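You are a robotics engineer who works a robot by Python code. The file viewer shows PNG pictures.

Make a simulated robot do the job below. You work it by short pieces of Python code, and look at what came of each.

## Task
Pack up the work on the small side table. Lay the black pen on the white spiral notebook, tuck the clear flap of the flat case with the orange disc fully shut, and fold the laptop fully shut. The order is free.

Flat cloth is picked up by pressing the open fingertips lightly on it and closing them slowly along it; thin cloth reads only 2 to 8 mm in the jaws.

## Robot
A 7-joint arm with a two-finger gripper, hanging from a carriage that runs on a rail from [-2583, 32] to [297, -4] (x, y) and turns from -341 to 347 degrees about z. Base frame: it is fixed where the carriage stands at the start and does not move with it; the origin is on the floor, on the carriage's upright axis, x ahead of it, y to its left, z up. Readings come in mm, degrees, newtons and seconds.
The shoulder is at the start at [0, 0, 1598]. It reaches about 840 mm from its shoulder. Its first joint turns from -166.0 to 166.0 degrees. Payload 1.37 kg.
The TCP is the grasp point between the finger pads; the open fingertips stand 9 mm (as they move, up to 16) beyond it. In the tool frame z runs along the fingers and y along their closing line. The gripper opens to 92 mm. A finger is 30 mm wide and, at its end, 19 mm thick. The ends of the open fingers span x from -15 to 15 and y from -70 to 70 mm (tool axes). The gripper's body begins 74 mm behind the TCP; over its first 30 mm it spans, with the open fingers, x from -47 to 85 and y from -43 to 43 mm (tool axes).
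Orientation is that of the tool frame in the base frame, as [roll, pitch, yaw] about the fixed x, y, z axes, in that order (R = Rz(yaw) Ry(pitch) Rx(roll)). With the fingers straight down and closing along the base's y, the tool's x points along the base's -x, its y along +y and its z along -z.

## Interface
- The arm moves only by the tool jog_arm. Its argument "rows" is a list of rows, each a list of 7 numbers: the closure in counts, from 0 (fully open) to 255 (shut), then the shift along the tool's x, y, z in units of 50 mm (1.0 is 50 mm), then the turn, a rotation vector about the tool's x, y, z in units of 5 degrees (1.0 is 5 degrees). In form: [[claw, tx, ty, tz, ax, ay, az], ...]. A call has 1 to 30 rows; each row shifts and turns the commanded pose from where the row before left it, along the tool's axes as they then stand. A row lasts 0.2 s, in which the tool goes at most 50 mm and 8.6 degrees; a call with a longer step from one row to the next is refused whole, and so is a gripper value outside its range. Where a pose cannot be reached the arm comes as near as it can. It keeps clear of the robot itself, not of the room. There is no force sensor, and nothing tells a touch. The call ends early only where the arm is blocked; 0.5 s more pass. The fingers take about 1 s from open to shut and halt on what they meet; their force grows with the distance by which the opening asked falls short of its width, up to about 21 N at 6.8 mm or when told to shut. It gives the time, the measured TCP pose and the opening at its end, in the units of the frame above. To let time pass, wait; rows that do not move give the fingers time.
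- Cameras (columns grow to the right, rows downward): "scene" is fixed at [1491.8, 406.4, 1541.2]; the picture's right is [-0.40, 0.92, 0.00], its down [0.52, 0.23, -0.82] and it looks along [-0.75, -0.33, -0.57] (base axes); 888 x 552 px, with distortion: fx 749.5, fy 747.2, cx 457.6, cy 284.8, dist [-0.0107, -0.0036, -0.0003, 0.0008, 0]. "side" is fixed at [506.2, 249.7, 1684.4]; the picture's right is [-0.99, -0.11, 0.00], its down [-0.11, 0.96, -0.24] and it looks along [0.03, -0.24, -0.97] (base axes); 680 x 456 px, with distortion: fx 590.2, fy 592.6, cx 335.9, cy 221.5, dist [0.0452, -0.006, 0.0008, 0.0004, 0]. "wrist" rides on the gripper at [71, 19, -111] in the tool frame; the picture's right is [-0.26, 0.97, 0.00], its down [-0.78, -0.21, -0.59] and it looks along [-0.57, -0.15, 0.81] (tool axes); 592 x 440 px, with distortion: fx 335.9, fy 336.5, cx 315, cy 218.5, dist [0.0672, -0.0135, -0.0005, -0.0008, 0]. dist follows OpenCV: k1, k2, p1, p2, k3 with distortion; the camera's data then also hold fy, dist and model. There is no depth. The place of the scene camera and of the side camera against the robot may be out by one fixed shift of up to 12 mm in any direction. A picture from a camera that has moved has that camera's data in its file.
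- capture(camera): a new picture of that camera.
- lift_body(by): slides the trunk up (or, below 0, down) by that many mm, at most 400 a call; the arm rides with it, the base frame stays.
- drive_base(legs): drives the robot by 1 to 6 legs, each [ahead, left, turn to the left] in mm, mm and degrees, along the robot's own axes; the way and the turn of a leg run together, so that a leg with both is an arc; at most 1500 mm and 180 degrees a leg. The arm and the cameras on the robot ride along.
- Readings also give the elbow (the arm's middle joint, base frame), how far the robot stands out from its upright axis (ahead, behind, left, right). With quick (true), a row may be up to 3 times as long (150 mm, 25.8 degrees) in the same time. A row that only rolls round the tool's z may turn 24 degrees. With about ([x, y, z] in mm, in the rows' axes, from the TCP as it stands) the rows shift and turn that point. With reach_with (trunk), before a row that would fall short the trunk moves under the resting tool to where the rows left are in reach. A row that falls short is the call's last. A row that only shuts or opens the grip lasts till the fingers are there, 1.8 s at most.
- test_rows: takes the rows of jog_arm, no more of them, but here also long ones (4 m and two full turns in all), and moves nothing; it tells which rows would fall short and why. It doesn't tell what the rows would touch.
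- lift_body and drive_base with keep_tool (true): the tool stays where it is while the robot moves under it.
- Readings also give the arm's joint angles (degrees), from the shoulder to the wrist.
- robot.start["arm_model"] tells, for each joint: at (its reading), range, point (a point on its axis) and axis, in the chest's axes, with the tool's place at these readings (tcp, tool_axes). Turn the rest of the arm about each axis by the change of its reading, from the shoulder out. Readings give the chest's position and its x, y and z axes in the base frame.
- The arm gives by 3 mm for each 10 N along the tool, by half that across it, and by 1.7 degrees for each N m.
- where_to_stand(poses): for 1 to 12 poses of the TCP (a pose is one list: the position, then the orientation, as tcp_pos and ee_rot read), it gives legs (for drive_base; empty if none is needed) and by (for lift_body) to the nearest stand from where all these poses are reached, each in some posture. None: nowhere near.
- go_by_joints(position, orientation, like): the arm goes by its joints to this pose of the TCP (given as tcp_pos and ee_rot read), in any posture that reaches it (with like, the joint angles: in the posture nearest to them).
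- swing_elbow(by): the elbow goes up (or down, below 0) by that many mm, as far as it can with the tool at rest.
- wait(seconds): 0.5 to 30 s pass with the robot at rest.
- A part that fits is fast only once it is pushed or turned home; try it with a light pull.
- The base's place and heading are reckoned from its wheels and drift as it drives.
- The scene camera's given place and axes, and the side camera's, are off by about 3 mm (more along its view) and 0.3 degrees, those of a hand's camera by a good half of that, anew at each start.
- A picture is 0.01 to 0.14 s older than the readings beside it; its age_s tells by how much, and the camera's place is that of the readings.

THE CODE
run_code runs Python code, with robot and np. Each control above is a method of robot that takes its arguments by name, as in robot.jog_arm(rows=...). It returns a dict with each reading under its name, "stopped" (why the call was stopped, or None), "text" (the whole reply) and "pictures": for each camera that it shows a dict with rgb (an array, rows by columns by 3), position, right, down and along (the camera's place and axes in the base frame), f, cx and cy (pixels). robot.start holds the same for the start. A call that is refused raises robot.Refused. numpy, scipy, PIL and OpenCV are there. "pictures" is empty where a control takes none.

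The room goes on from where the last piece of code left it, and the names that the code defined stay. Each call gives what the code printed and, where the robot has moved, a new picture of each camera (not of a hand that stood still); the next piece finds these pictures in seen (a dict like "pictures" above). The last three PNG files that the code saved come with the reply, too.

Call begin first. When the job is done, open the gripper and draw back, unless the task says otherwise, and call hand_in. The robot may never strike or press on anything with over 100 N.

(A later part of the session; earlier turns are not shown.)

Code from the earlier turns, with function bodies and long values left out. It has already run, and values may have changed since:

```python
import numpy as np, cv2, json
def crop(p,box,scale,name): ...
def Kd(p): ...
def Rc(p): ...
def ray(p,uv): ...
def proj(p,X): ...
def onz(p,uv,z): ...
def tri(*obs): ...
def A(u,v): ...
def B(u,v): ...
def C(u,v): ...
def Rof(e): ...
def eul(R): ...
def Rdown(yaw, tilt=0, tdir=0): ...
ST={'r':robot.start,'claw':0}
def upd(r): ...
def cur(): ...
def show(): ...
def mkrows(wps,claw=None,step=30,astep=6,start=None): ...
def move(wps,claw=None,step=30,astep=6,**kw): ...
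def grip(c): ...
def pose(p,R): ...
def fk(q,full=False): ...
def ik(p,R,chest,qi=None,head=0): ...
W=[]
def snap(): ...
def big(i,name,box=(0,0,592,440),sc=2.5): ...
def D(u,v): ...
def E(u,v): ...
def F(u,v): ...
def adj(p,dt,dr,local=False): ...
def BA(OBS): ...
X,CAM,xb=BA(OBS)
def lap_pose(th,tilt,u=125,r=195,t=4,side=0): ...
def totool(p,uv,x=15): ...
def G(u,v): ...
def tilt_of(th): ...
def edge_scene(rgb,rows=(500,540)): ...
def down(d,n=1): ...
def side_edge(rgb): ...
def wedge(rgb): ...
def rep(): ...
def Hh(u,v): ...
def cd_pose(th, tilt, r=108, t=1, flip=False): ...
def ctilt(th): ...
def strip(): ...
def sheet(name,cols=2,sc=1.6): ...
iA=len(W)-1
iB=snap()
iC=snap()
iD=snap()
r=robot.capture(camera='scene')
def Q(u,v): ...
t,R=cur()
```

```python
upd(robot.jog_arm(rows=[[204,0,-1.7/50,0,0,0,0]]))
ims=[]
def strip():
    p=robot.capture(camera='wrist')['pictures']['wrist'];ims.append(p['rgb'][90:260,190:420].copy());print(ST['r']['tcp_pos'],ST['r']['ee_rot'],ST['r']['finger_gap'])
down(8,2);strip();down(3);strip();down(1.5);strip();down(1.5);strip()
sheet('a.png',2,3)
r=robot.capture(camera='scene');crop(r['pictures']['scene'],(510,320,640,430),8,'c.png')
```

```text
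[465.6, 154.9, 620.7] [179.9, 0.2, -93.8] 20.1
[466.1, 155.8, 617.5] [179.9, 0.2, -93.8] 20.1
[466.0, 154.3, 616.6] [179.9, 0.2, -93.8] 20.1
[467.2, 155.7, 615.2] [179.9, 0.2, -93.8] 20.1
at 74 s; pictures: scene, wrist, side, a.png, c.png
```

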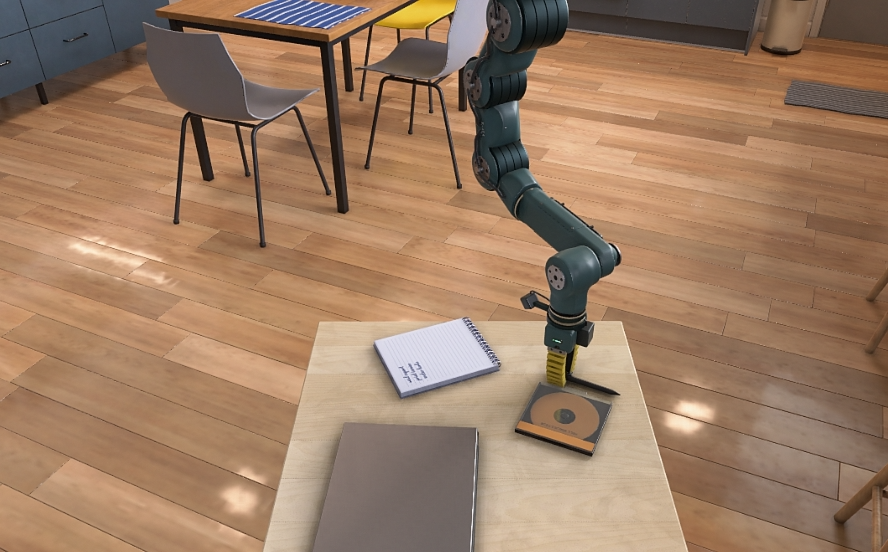

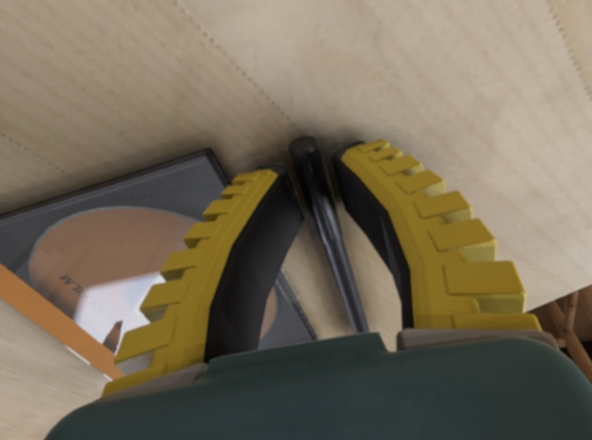

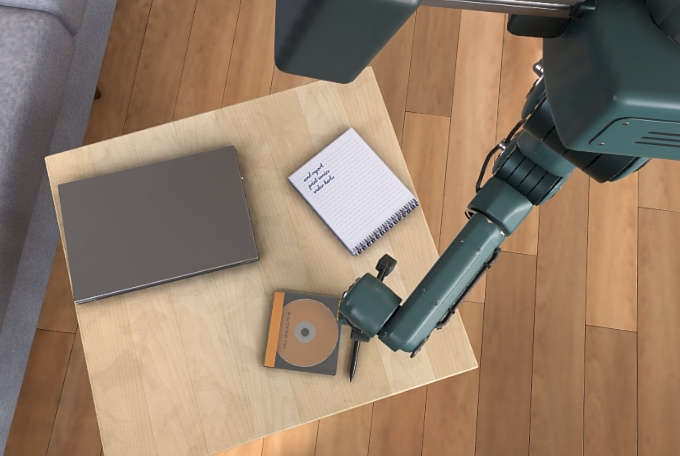

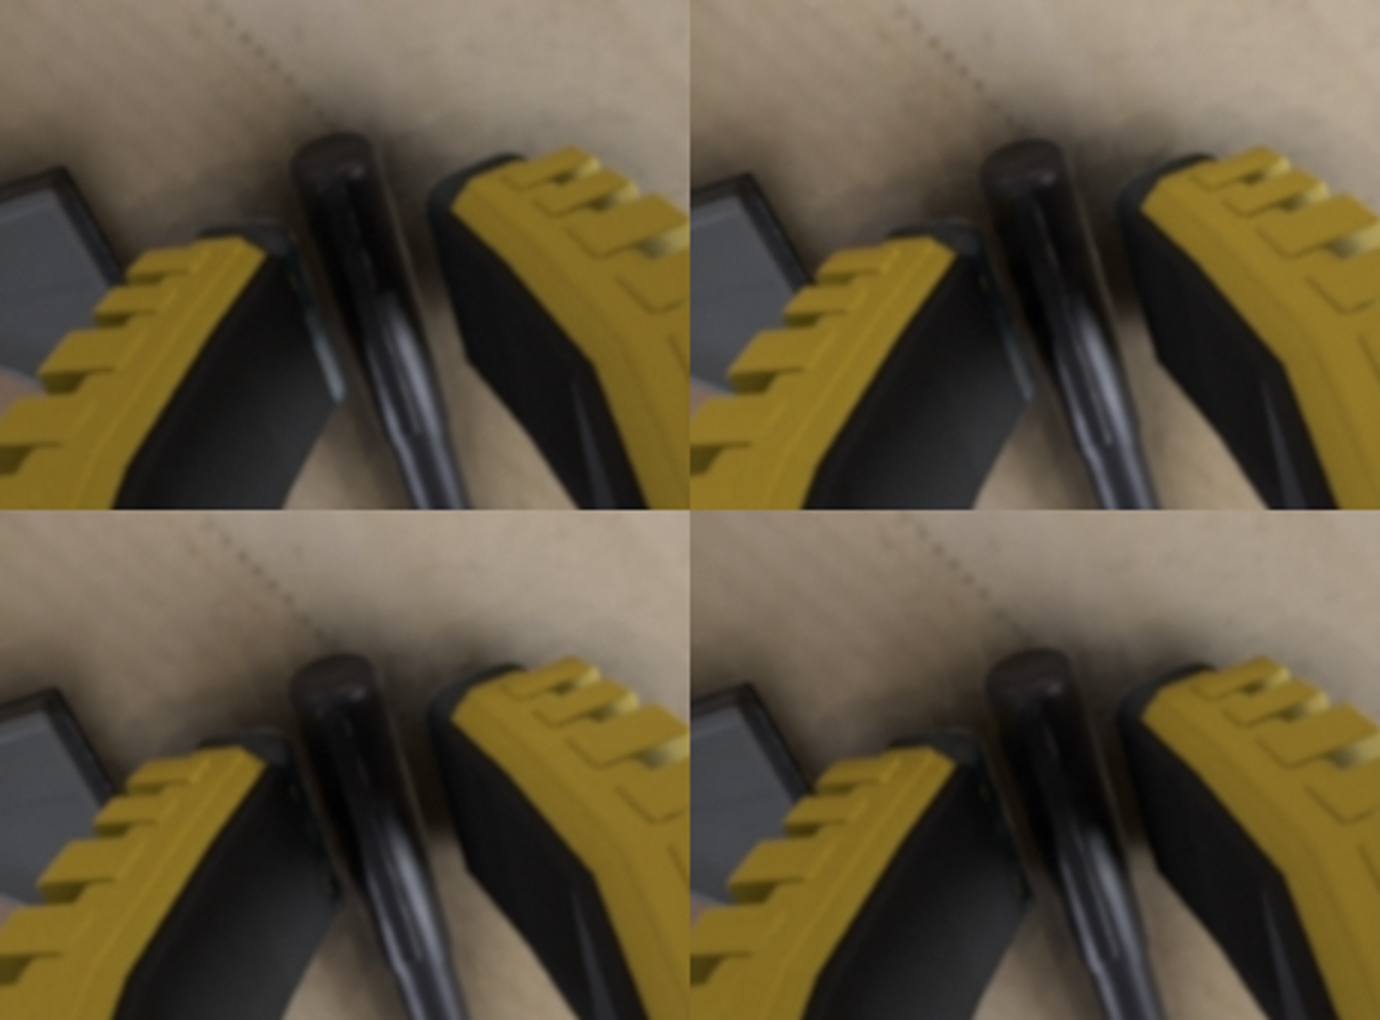

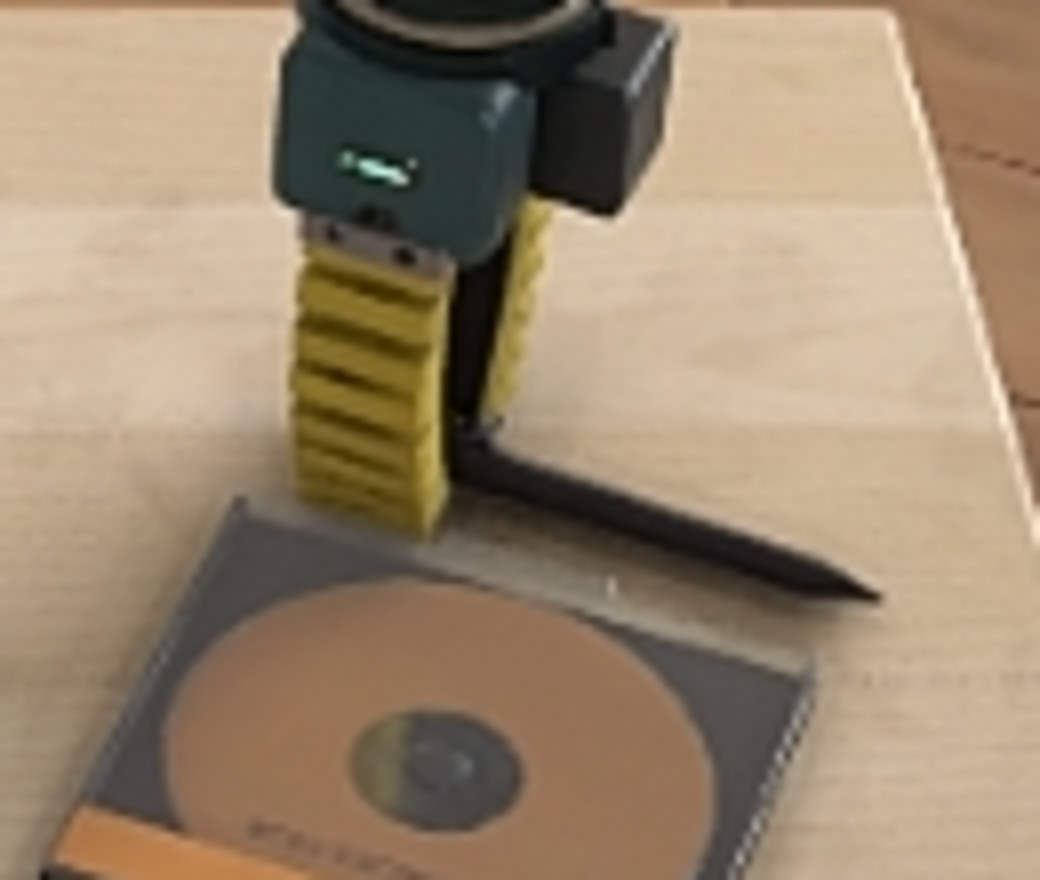

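```python
ims=[]
upd(robot.jog_arm(rows=[[c,0,0,0,0,0,0] for c in (216,226,236,244)]));ST['claw']=244;strip()
down(-4);strip();down(-8,2);strip()
sheet('a.png',2,3)
r=robot.capture(camera='scene');crop(r['pictures']['scene'],(510,320,640,430),8,'c.png')
```

```text
[465.9, 155.3, 616.2] [179.9, 0.2, -93.8] 7.6
[464.9, 154.8, 618.8] [179.9, 0.2, -93.8] 7.2
[465.7, 154.0, 628.7] [180.0, 0.3, -93.8] 7.2
at 76 s; pictures: scene, wrist, side, a.png, c.png
```

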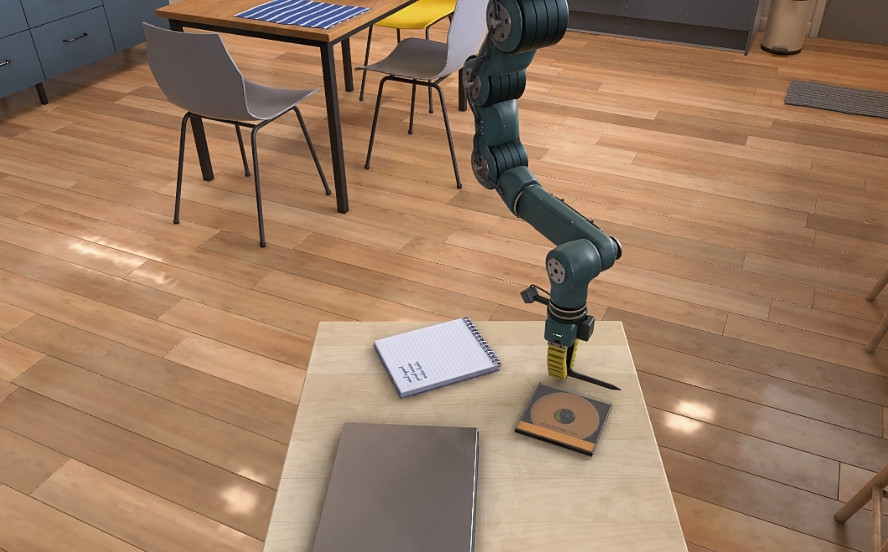

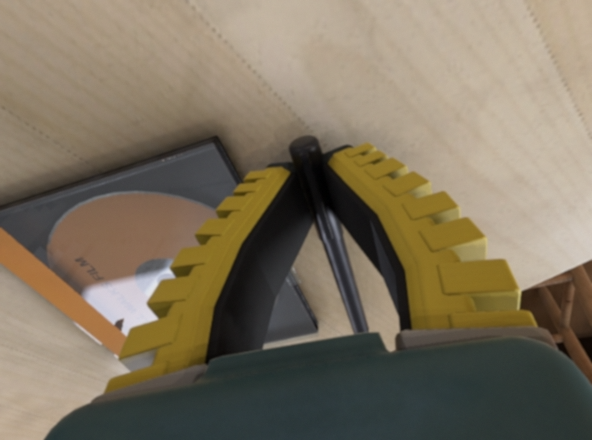

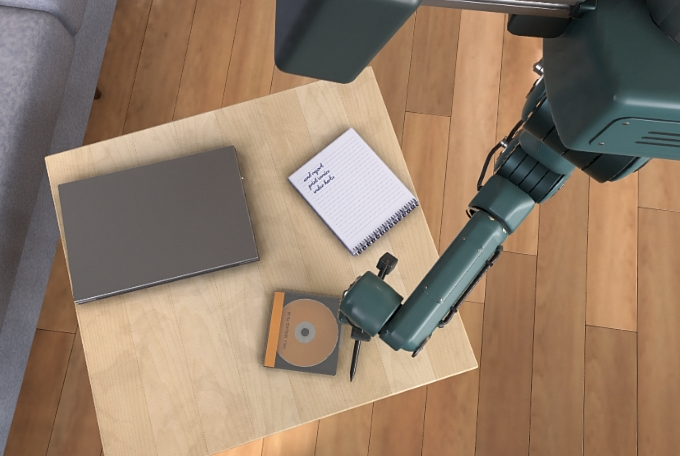

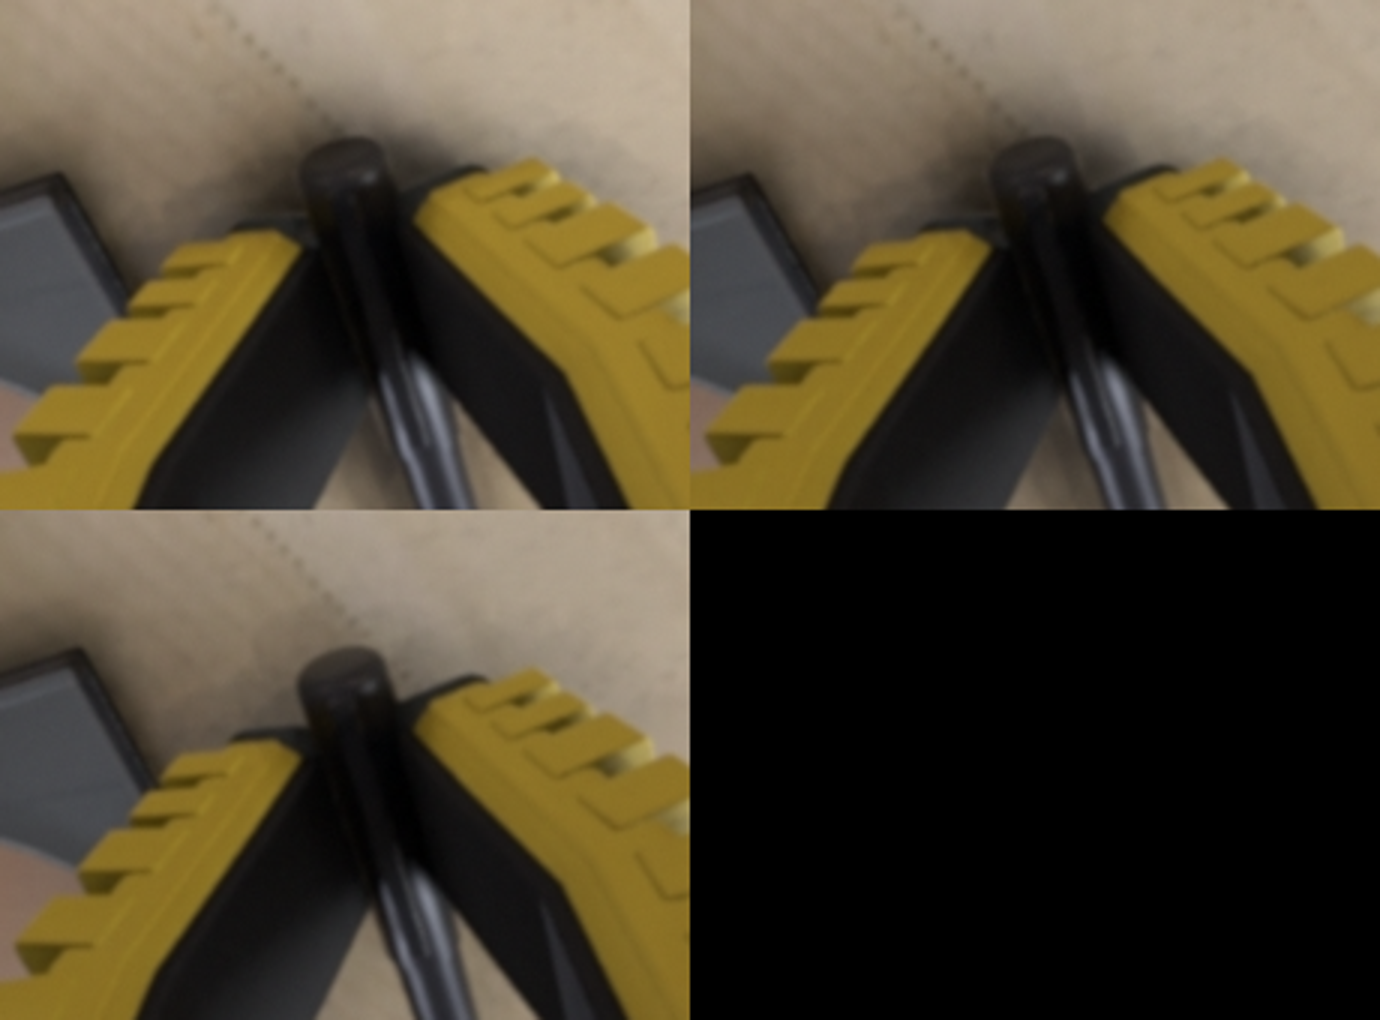

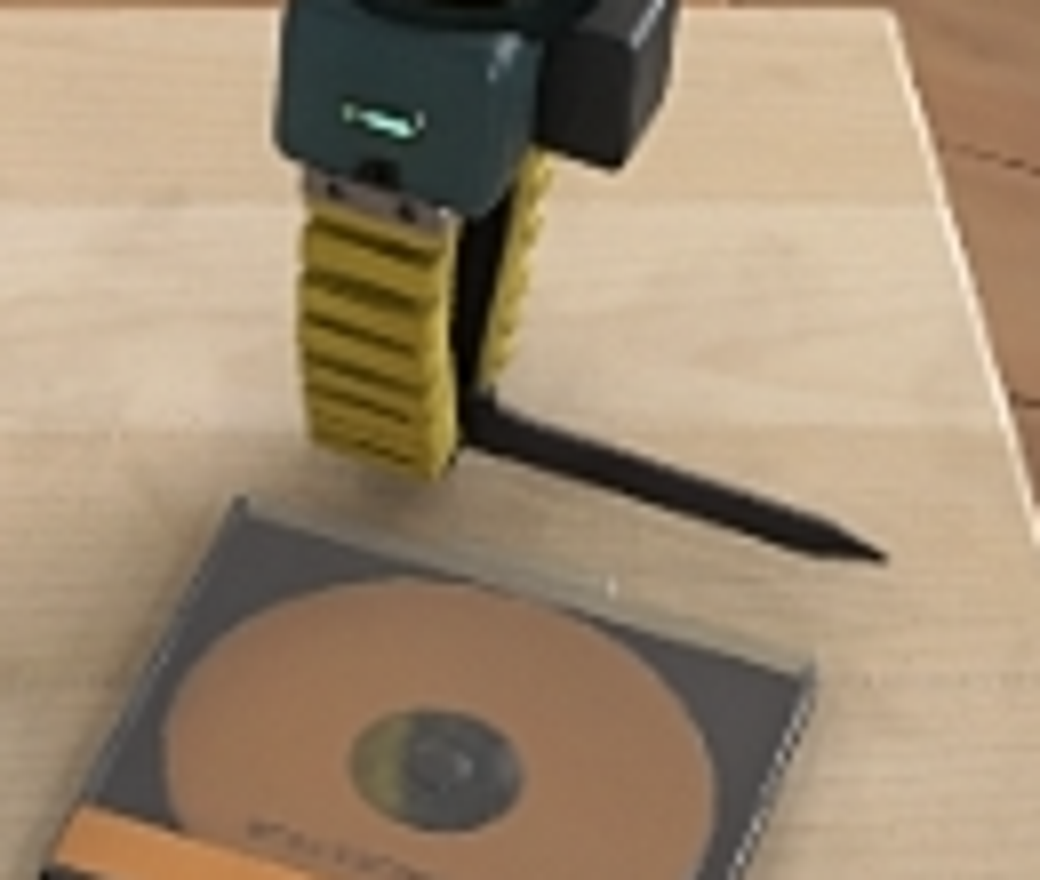

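```python
t,R=cur()
wps=[((t[0],t[1],665),None),((510,30,668),Rdown(110)),((545.7,-114.3,660),Rdown(136.5)),((545.7,-114.3,642),None)]
rows=mkrows(wps,step=18,astep=4);print(len(rows),robot.test_rows(rows=rows)['text'])
move(wps,step=18,astep=4);show()
r=robot.capture(camera='scene');crop(r['pictures']['scene'],(360,290,520,410),7,'c.png')
```

```text
21 every row is in reach
{'t': 81.2, 'tcp_pos': [546.0, -112.9, 641.2], 'ee_rot': [179.6, 0.0, -43.5], 'finger_gap': 7.2, 'joint angles': [10.8, -26.6, 31.7, 84.3, -0.4, -89.6, -146.9], 'elbow': [271.5, 0.7, 898.7], 'trunk travel left (down, up)': [-233.0, 427.0], 'robot x, y, heading': [294.1, -6.3, 0.3]}
at 81 s; pictures: scene, wrist, side, c.png
```

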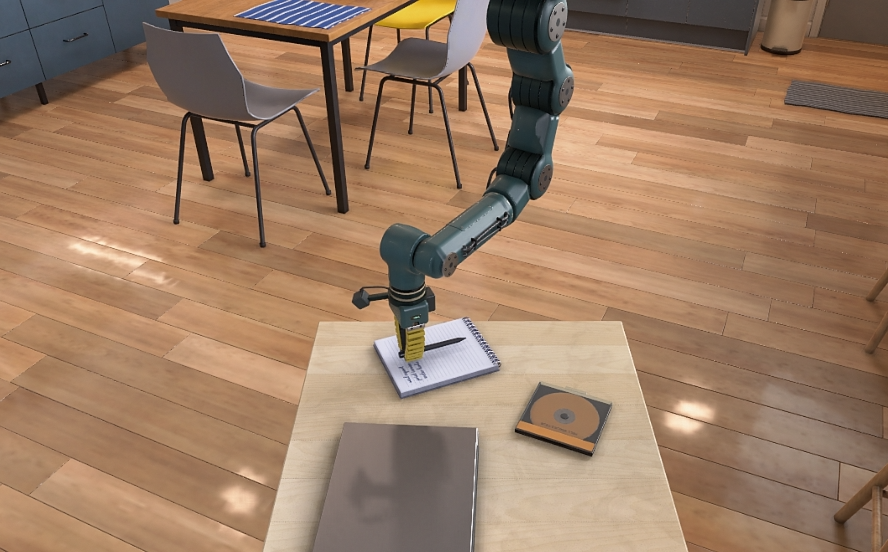

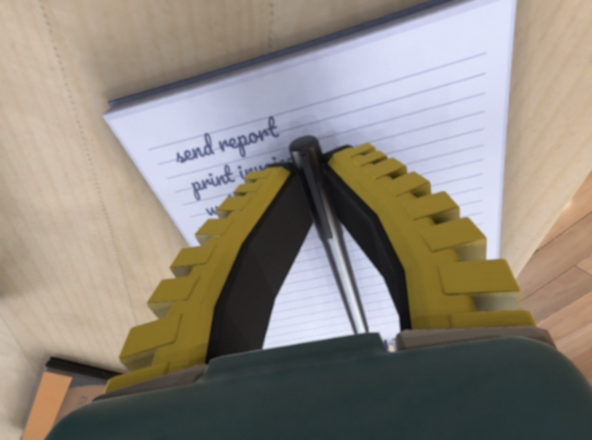

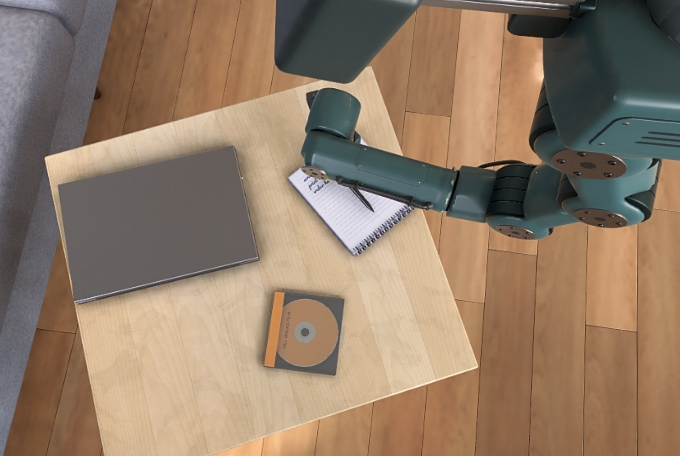

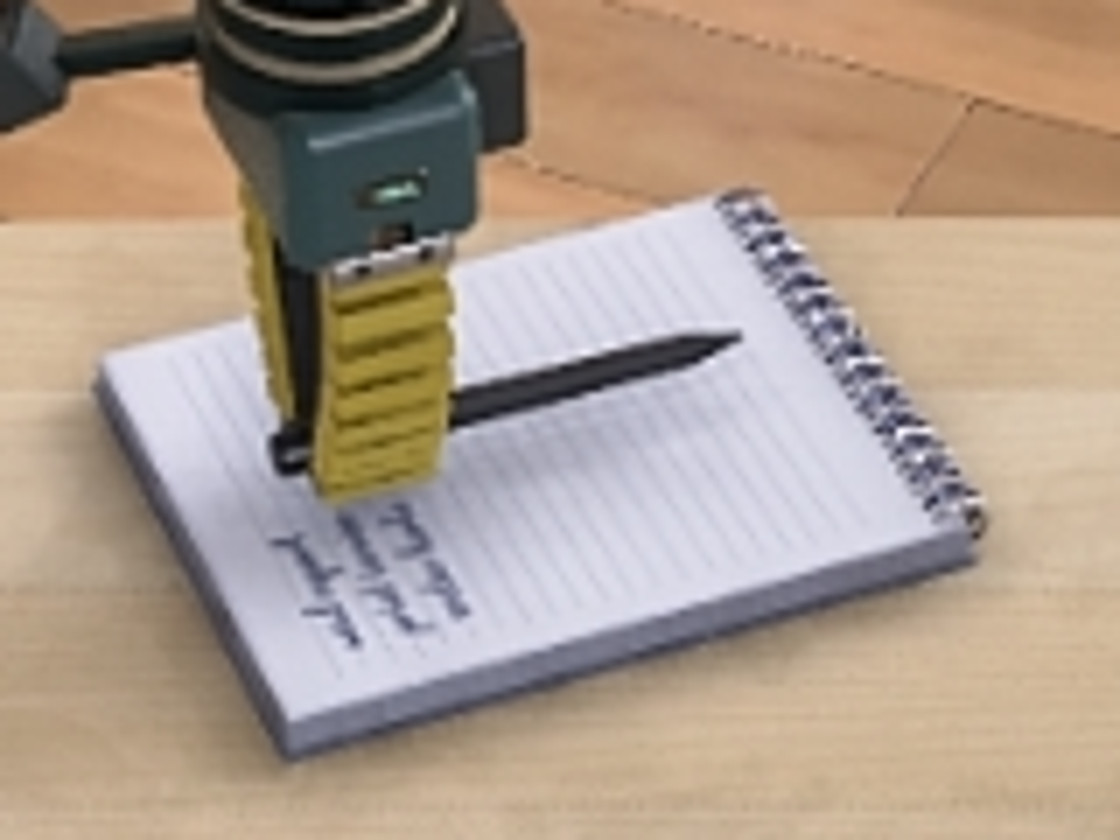

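```python
def gray(): return cv2.cvtColor(robot.capture(camera='wrist')['pictures']['wrist']['rgb'],cv2.COLOR_RGB2GRAY)
def flow(a,b,pts=((108,108),(185,155),(272,125))):
    p=np.array(pts,np.float32).reshape(-1,1,2);q,st,_=cv2.calcOpticalFlowPyrLK(a,b,p,None,winSize=(31,31));return np.round((q-p).reshape(-1,2),2).tolist()
down(7,2);g0=gray();print(ST['r']['tcp_pos'])
for k in range(4):
    down(1.5);g1=gray();print(ST['r']['tcp_pos'],ST['r']['finger_gap'],flow(g0,g1));g0=g1
r=robot.capture(camera='scene');crop(r['pictures']['scene'],(360,290,520,410),7,'c.png')
```

```text
[545.6, -113.8, 634.1]
[545.8, -114.2, 632.6] 7.2 [[1.409999966621399, 0.029999999329447746], [-0.019999999552965164, 1.190000057220459], [0.3199999928474426, 1.5700000524520874]]
[544.8, -115.4, 630.4] 7.2 [[-5.090000152587891, 2.299999952316284], [-3.4200000762939453, 2.3299999237060547], [-2.6700000762939453, 1.9700000286102295]]
[545.2, -112.6, 629.6] 7.2 [[0.3700000047683716, -1.9600000381469727], [1.399999976158142, -1.3700000047683716], [2.319999933242798, -1.7599999904632568]]
[544.5, -113.0, 628.9] 7.7 [[-0.46000000834465027, 1.090000033378601], [-0.2800000011920929, 1.159999966621399], [-0.03999999910593033, 1.1299999952316284]]
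at 84 s; pictures: scene, wrist, side, c.png
```

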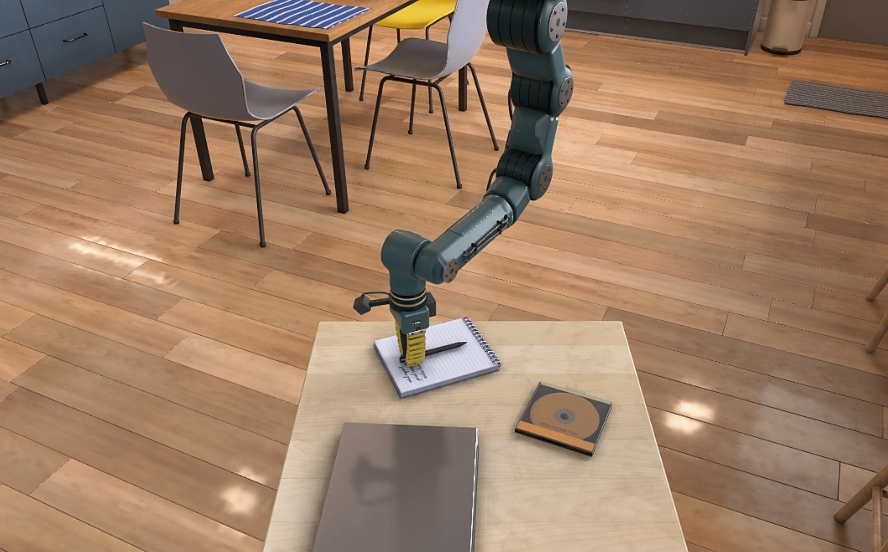

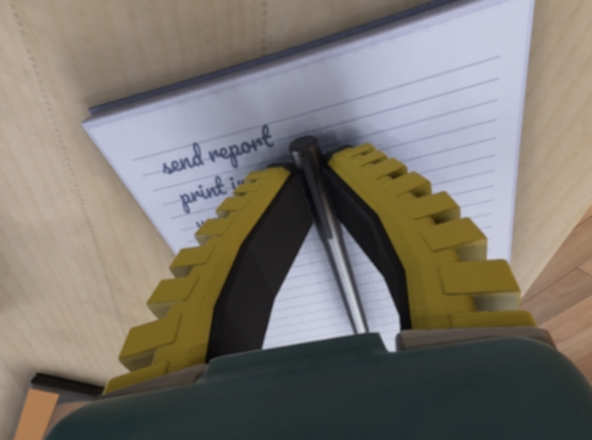

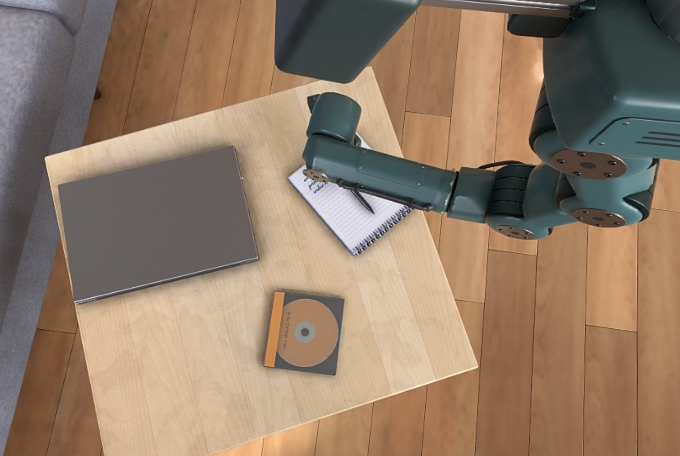

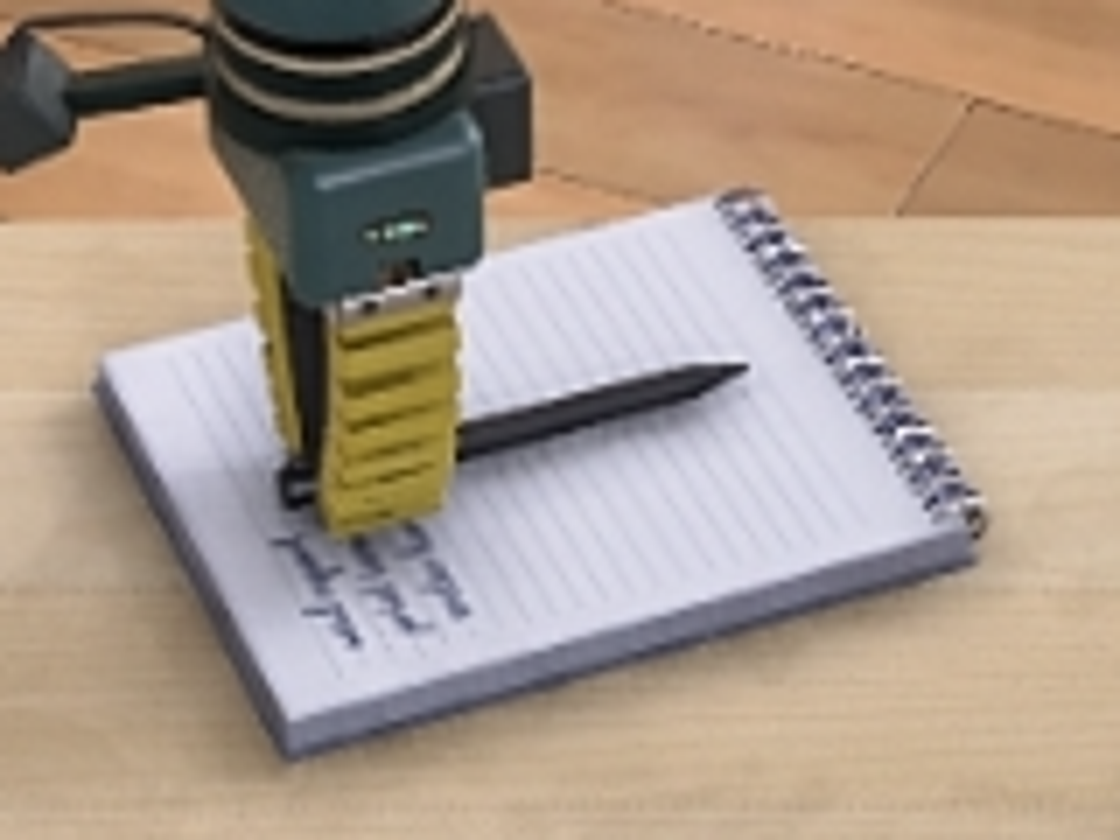

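```python
upd(robot.jog_arm(rows=[[232,0,0,0,0,0,0],[232,0,0,0,0,0,0],[222,0,0,-0.01,0,0,0],[222,0,0,0,0,0,0],[212,0,0,-0.01,0,0,0],[202,0,0,-0.01,0,0,0],[192,0,0,0,0,0,0]]));ST['claw']=192
upd(robot.wait(seconds=1));show();i=snap();big(i,'a.png',(150,60,450,340),3)
down(-16,4);down(-40,2);show()
r=robot.capture(camera='scene');crop(r['pictures']['scene'],(360,290,520,410),7,'c.png')
```

```text
{'t': 86.8, 'tcp_pos': [544.7, -114.1, 629.9], 'ee_rot': [179.6, 0.1, -43.5], 'finger_gap': 23.5, 'joint angles': [10.9, -25.9, 30.5, 82.7, -0.3, -87.5, -147.0], 'elbow': [271.3, 0.7, 901.5], 'trunk travel left (down, up)': [-233.0, 427.0], 'robot x, y, heading': [294.1, -6.3, 0.3]}
{'t': 88.9, 'tcp_pos': [546.0, -112.3, 686.8], 'ee_rot': [179.6, 0.0, -43.5], 'finger_gap': 23.5, 'joint angles': [10.7, -29.9, 36.4, 90.8, -0.3, -97.4, -146.8], 'elbow': [270.8, 0.2, 908.7], 'trunk travel left (down, up)': [-233.0, 427.0], 'robot x, y, heading': [294.2, -6.3, 0.3]}
at 89 s; pictures: scene, wrist, side, a.png, c.png
```

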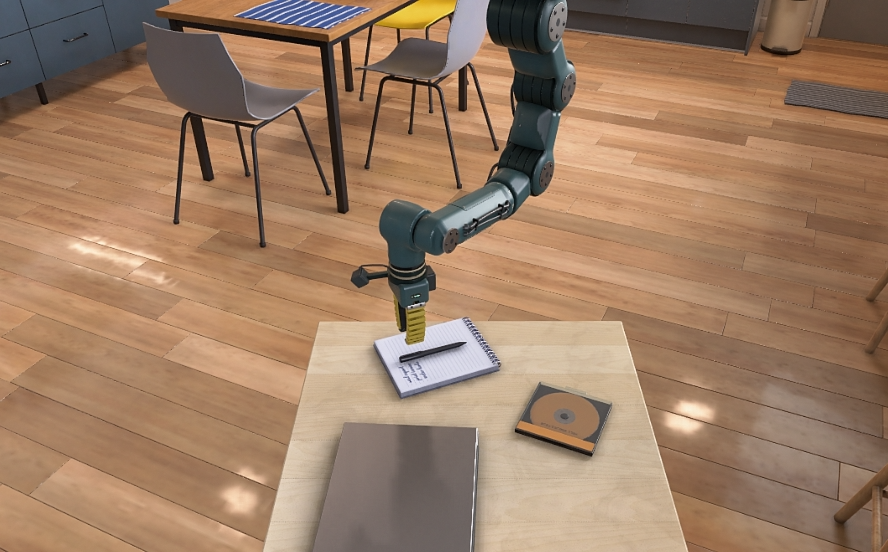

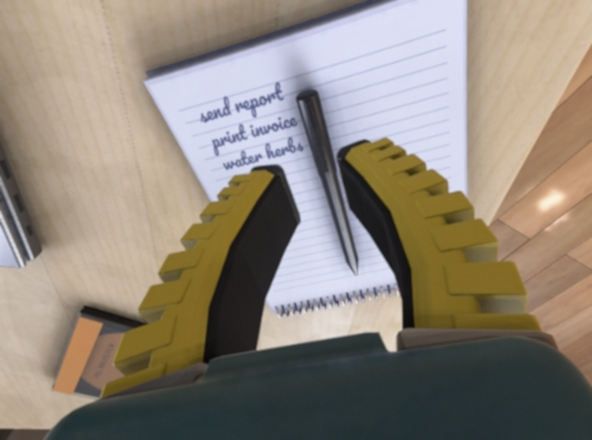

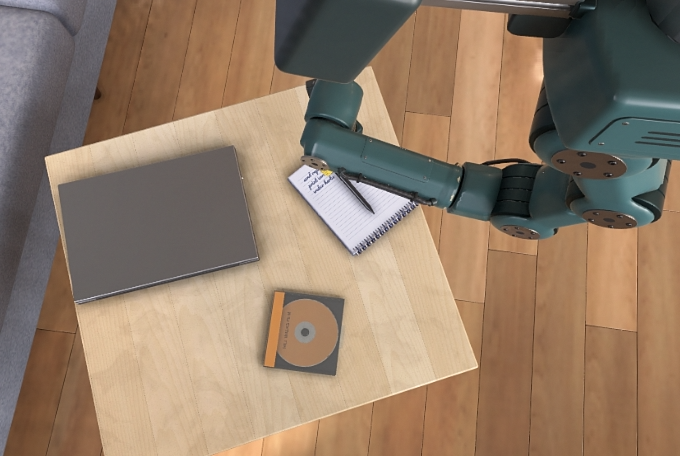

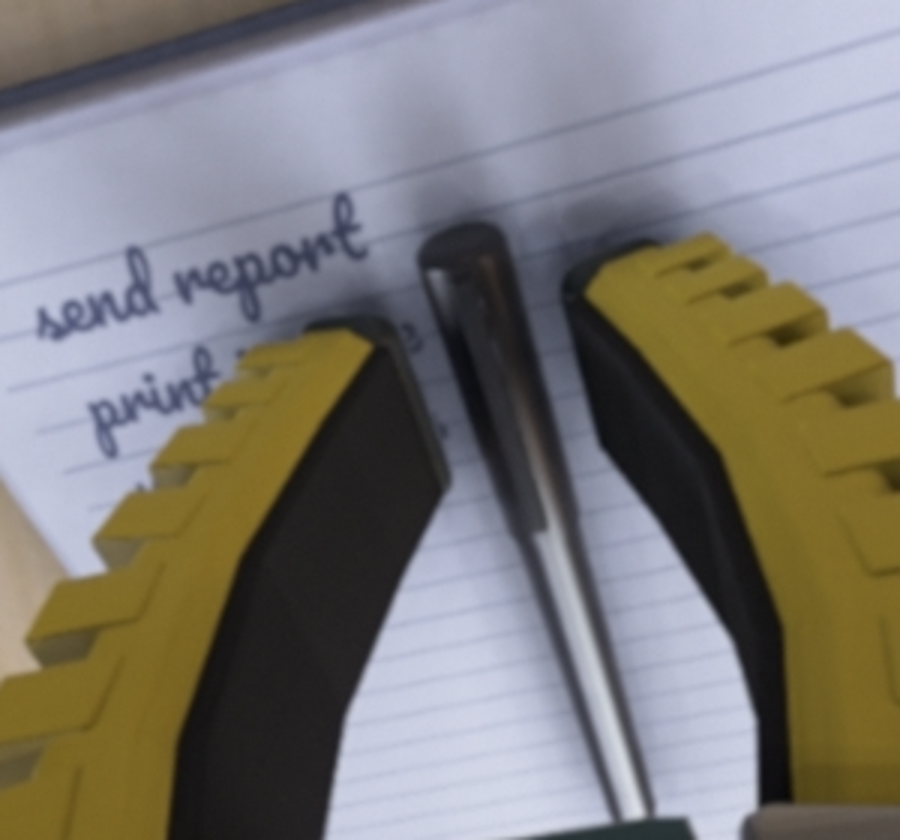

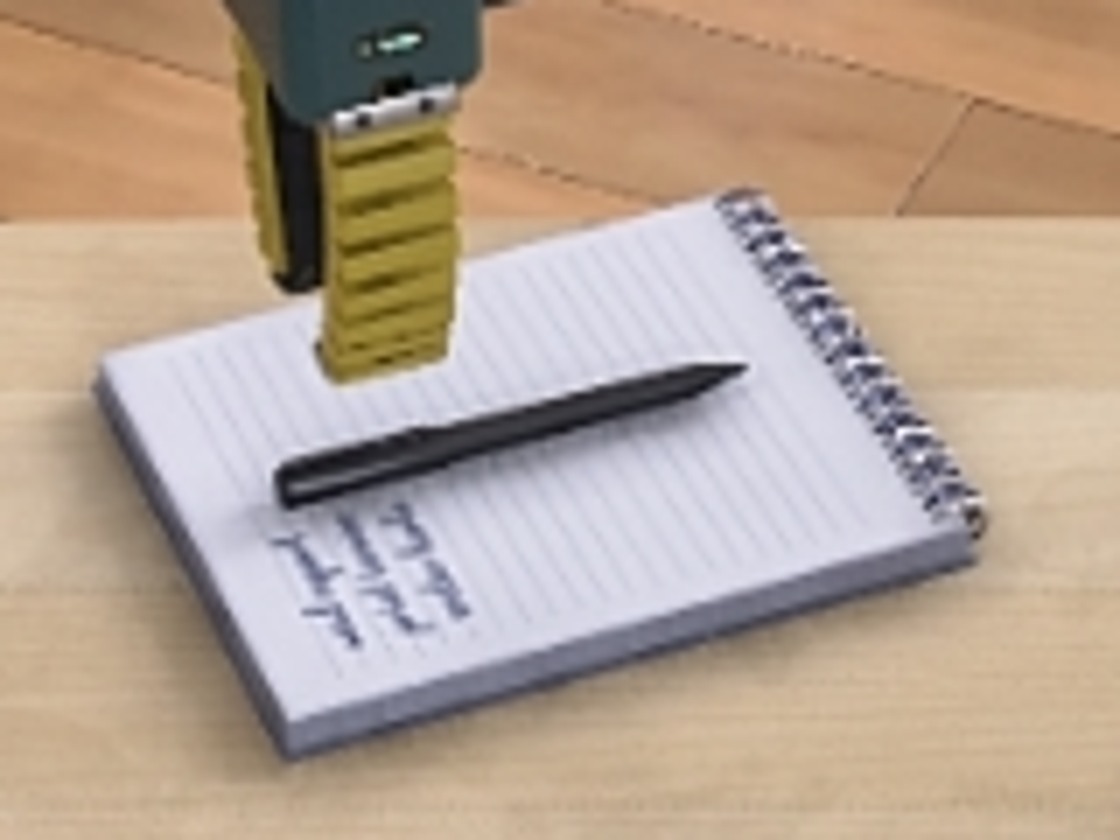

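```python
t,R=cur();move([((t[0],t[1],730),None)]);grip(0)
wps=[((560,0,740),Rdown(90,20,90)),((560,110,700),Rdown(90,45,90)),((560,110,672),None)]
rows=mkrows(wps);tx=robot.test_rows(rows=rows)['text'];print(len(rows),tx)
if tx.startswith('every'):
    move(wps);show();iE=snap();big(iE,'a.png',(120,0,520,260),3.5)
```

```text
15 every row is in reach
{'t': 94.1, 'tcp_pos': [559.8, 108.6, 669.8], 'ee_rot': [-179.9, 45.0, -89.8], 'finger_gap': 91.3, 'joint angles': [0.7, -28.8, 34.4, 85.2, 45.0, -91.1, -89.9], 'elbow': [271.2, -3.6, 900.6], 'trunk travel left (down, up)': [-233.0, 427.0], 'robot x, y, heading': [294.2, -6.3, 0.3]}
at 94 s; pictures: scene, wrist, side, a.png
```

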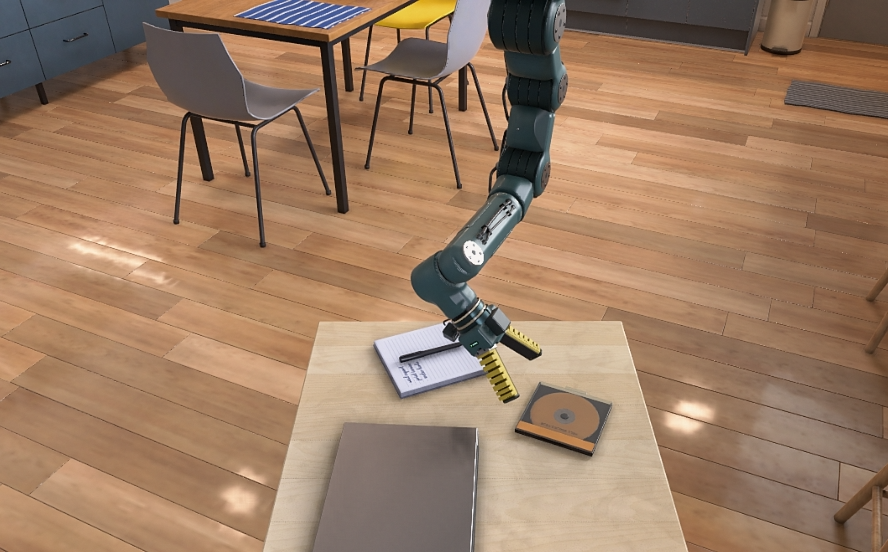

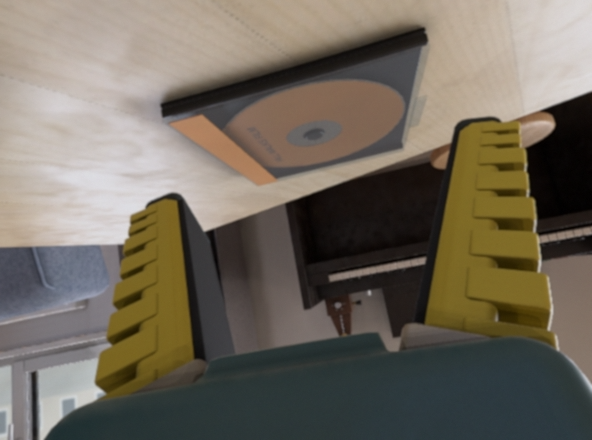

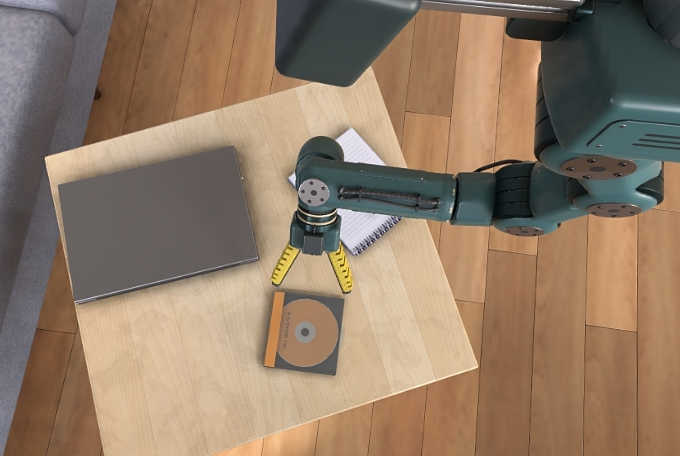

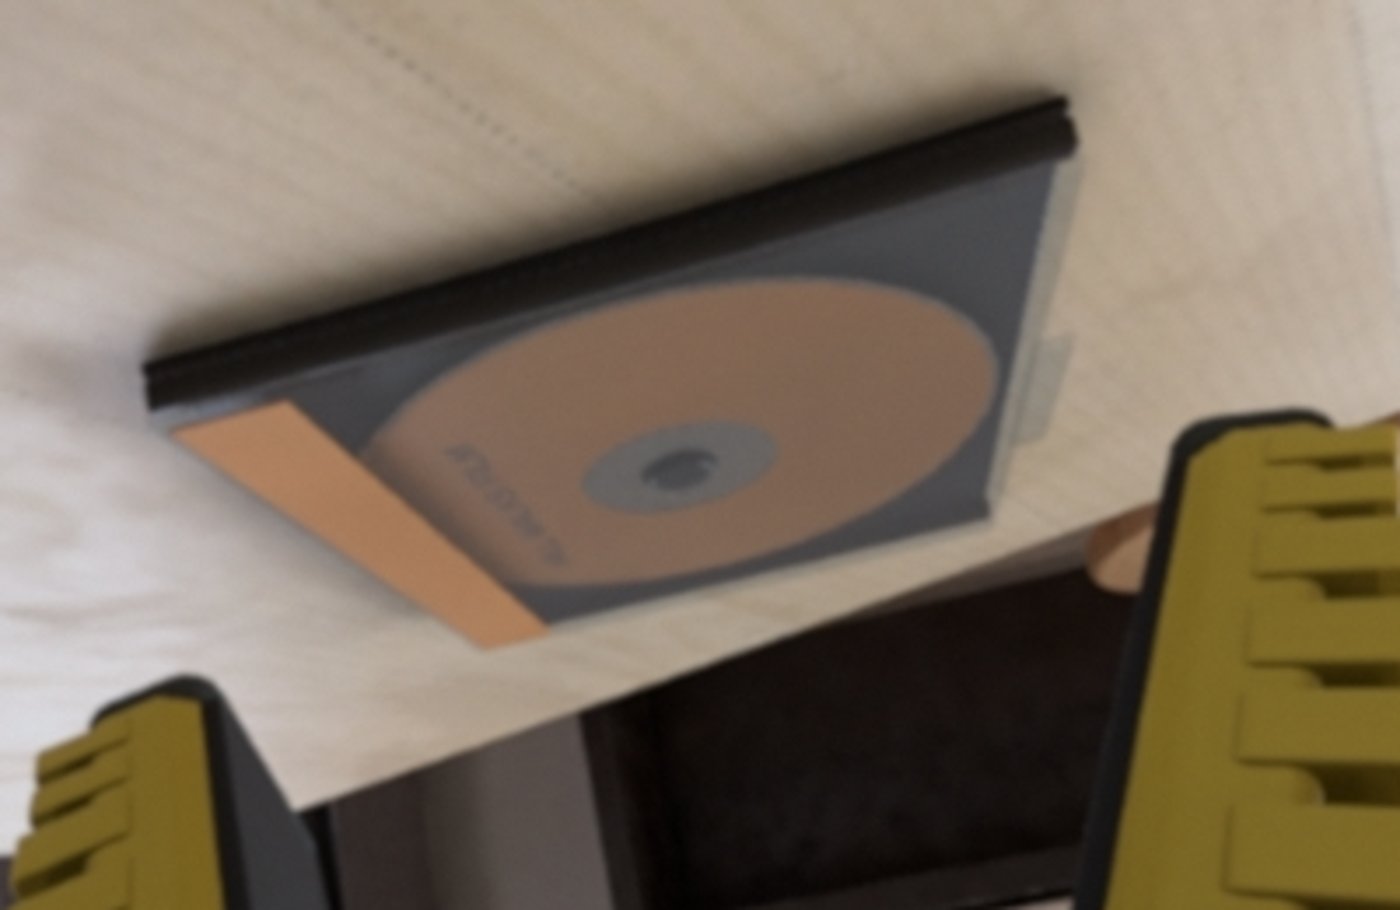

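```python
def ony(p,uv,y):
    o,v=ray(p,uv);return o+v*(y-o[1])/v[1]
for uv in [(145,368),(150,410),(1065,97),(1078,152)]: print(ony(W[iE],(120+uv[0]/3.5-.5,uv[1]/3.5-.5),126))
crop(W[iE],(380,15,450,165),8,'b.png')
wps=[((560,110,730),None),((670,-50,740),Rdown(20.5,45,20.5)),((690,-50,685),None)]
rows=mkrows(wps);tx=robot.test_rows(rows=rows)['text'];print(len(rows),tx)
if tx.startswith('every'):
    move(wps);show();iF=snap();big(iF,'a.png',(0,0,592,260),2.6)
```

```text
[628.3 126.  599.4]
[628.4 126.  605.8]
[498. 126. 599.]
[498.1 126.  606.7]
17 every row is in reach
{'t': 97.9, 'tcp_pos': [689.6, -51.0, 685.6], 'ee_rot': [179.3, 45.2, -159.8], 'finger_gap': 91.3, 'joint angles': [11.3, -29.7, 34.9, 85.4, 27.9, -53.6, -40.6], 'elbow': [268.1, -1.6, 902.2], 'trunk travel left (down, up)': [-233.0, 427.0], 'robot x, y, heading': [294.1, -6.3, 0.3]}
at 98 s; pictures: scene, wrist, side, b.png, a.png
```

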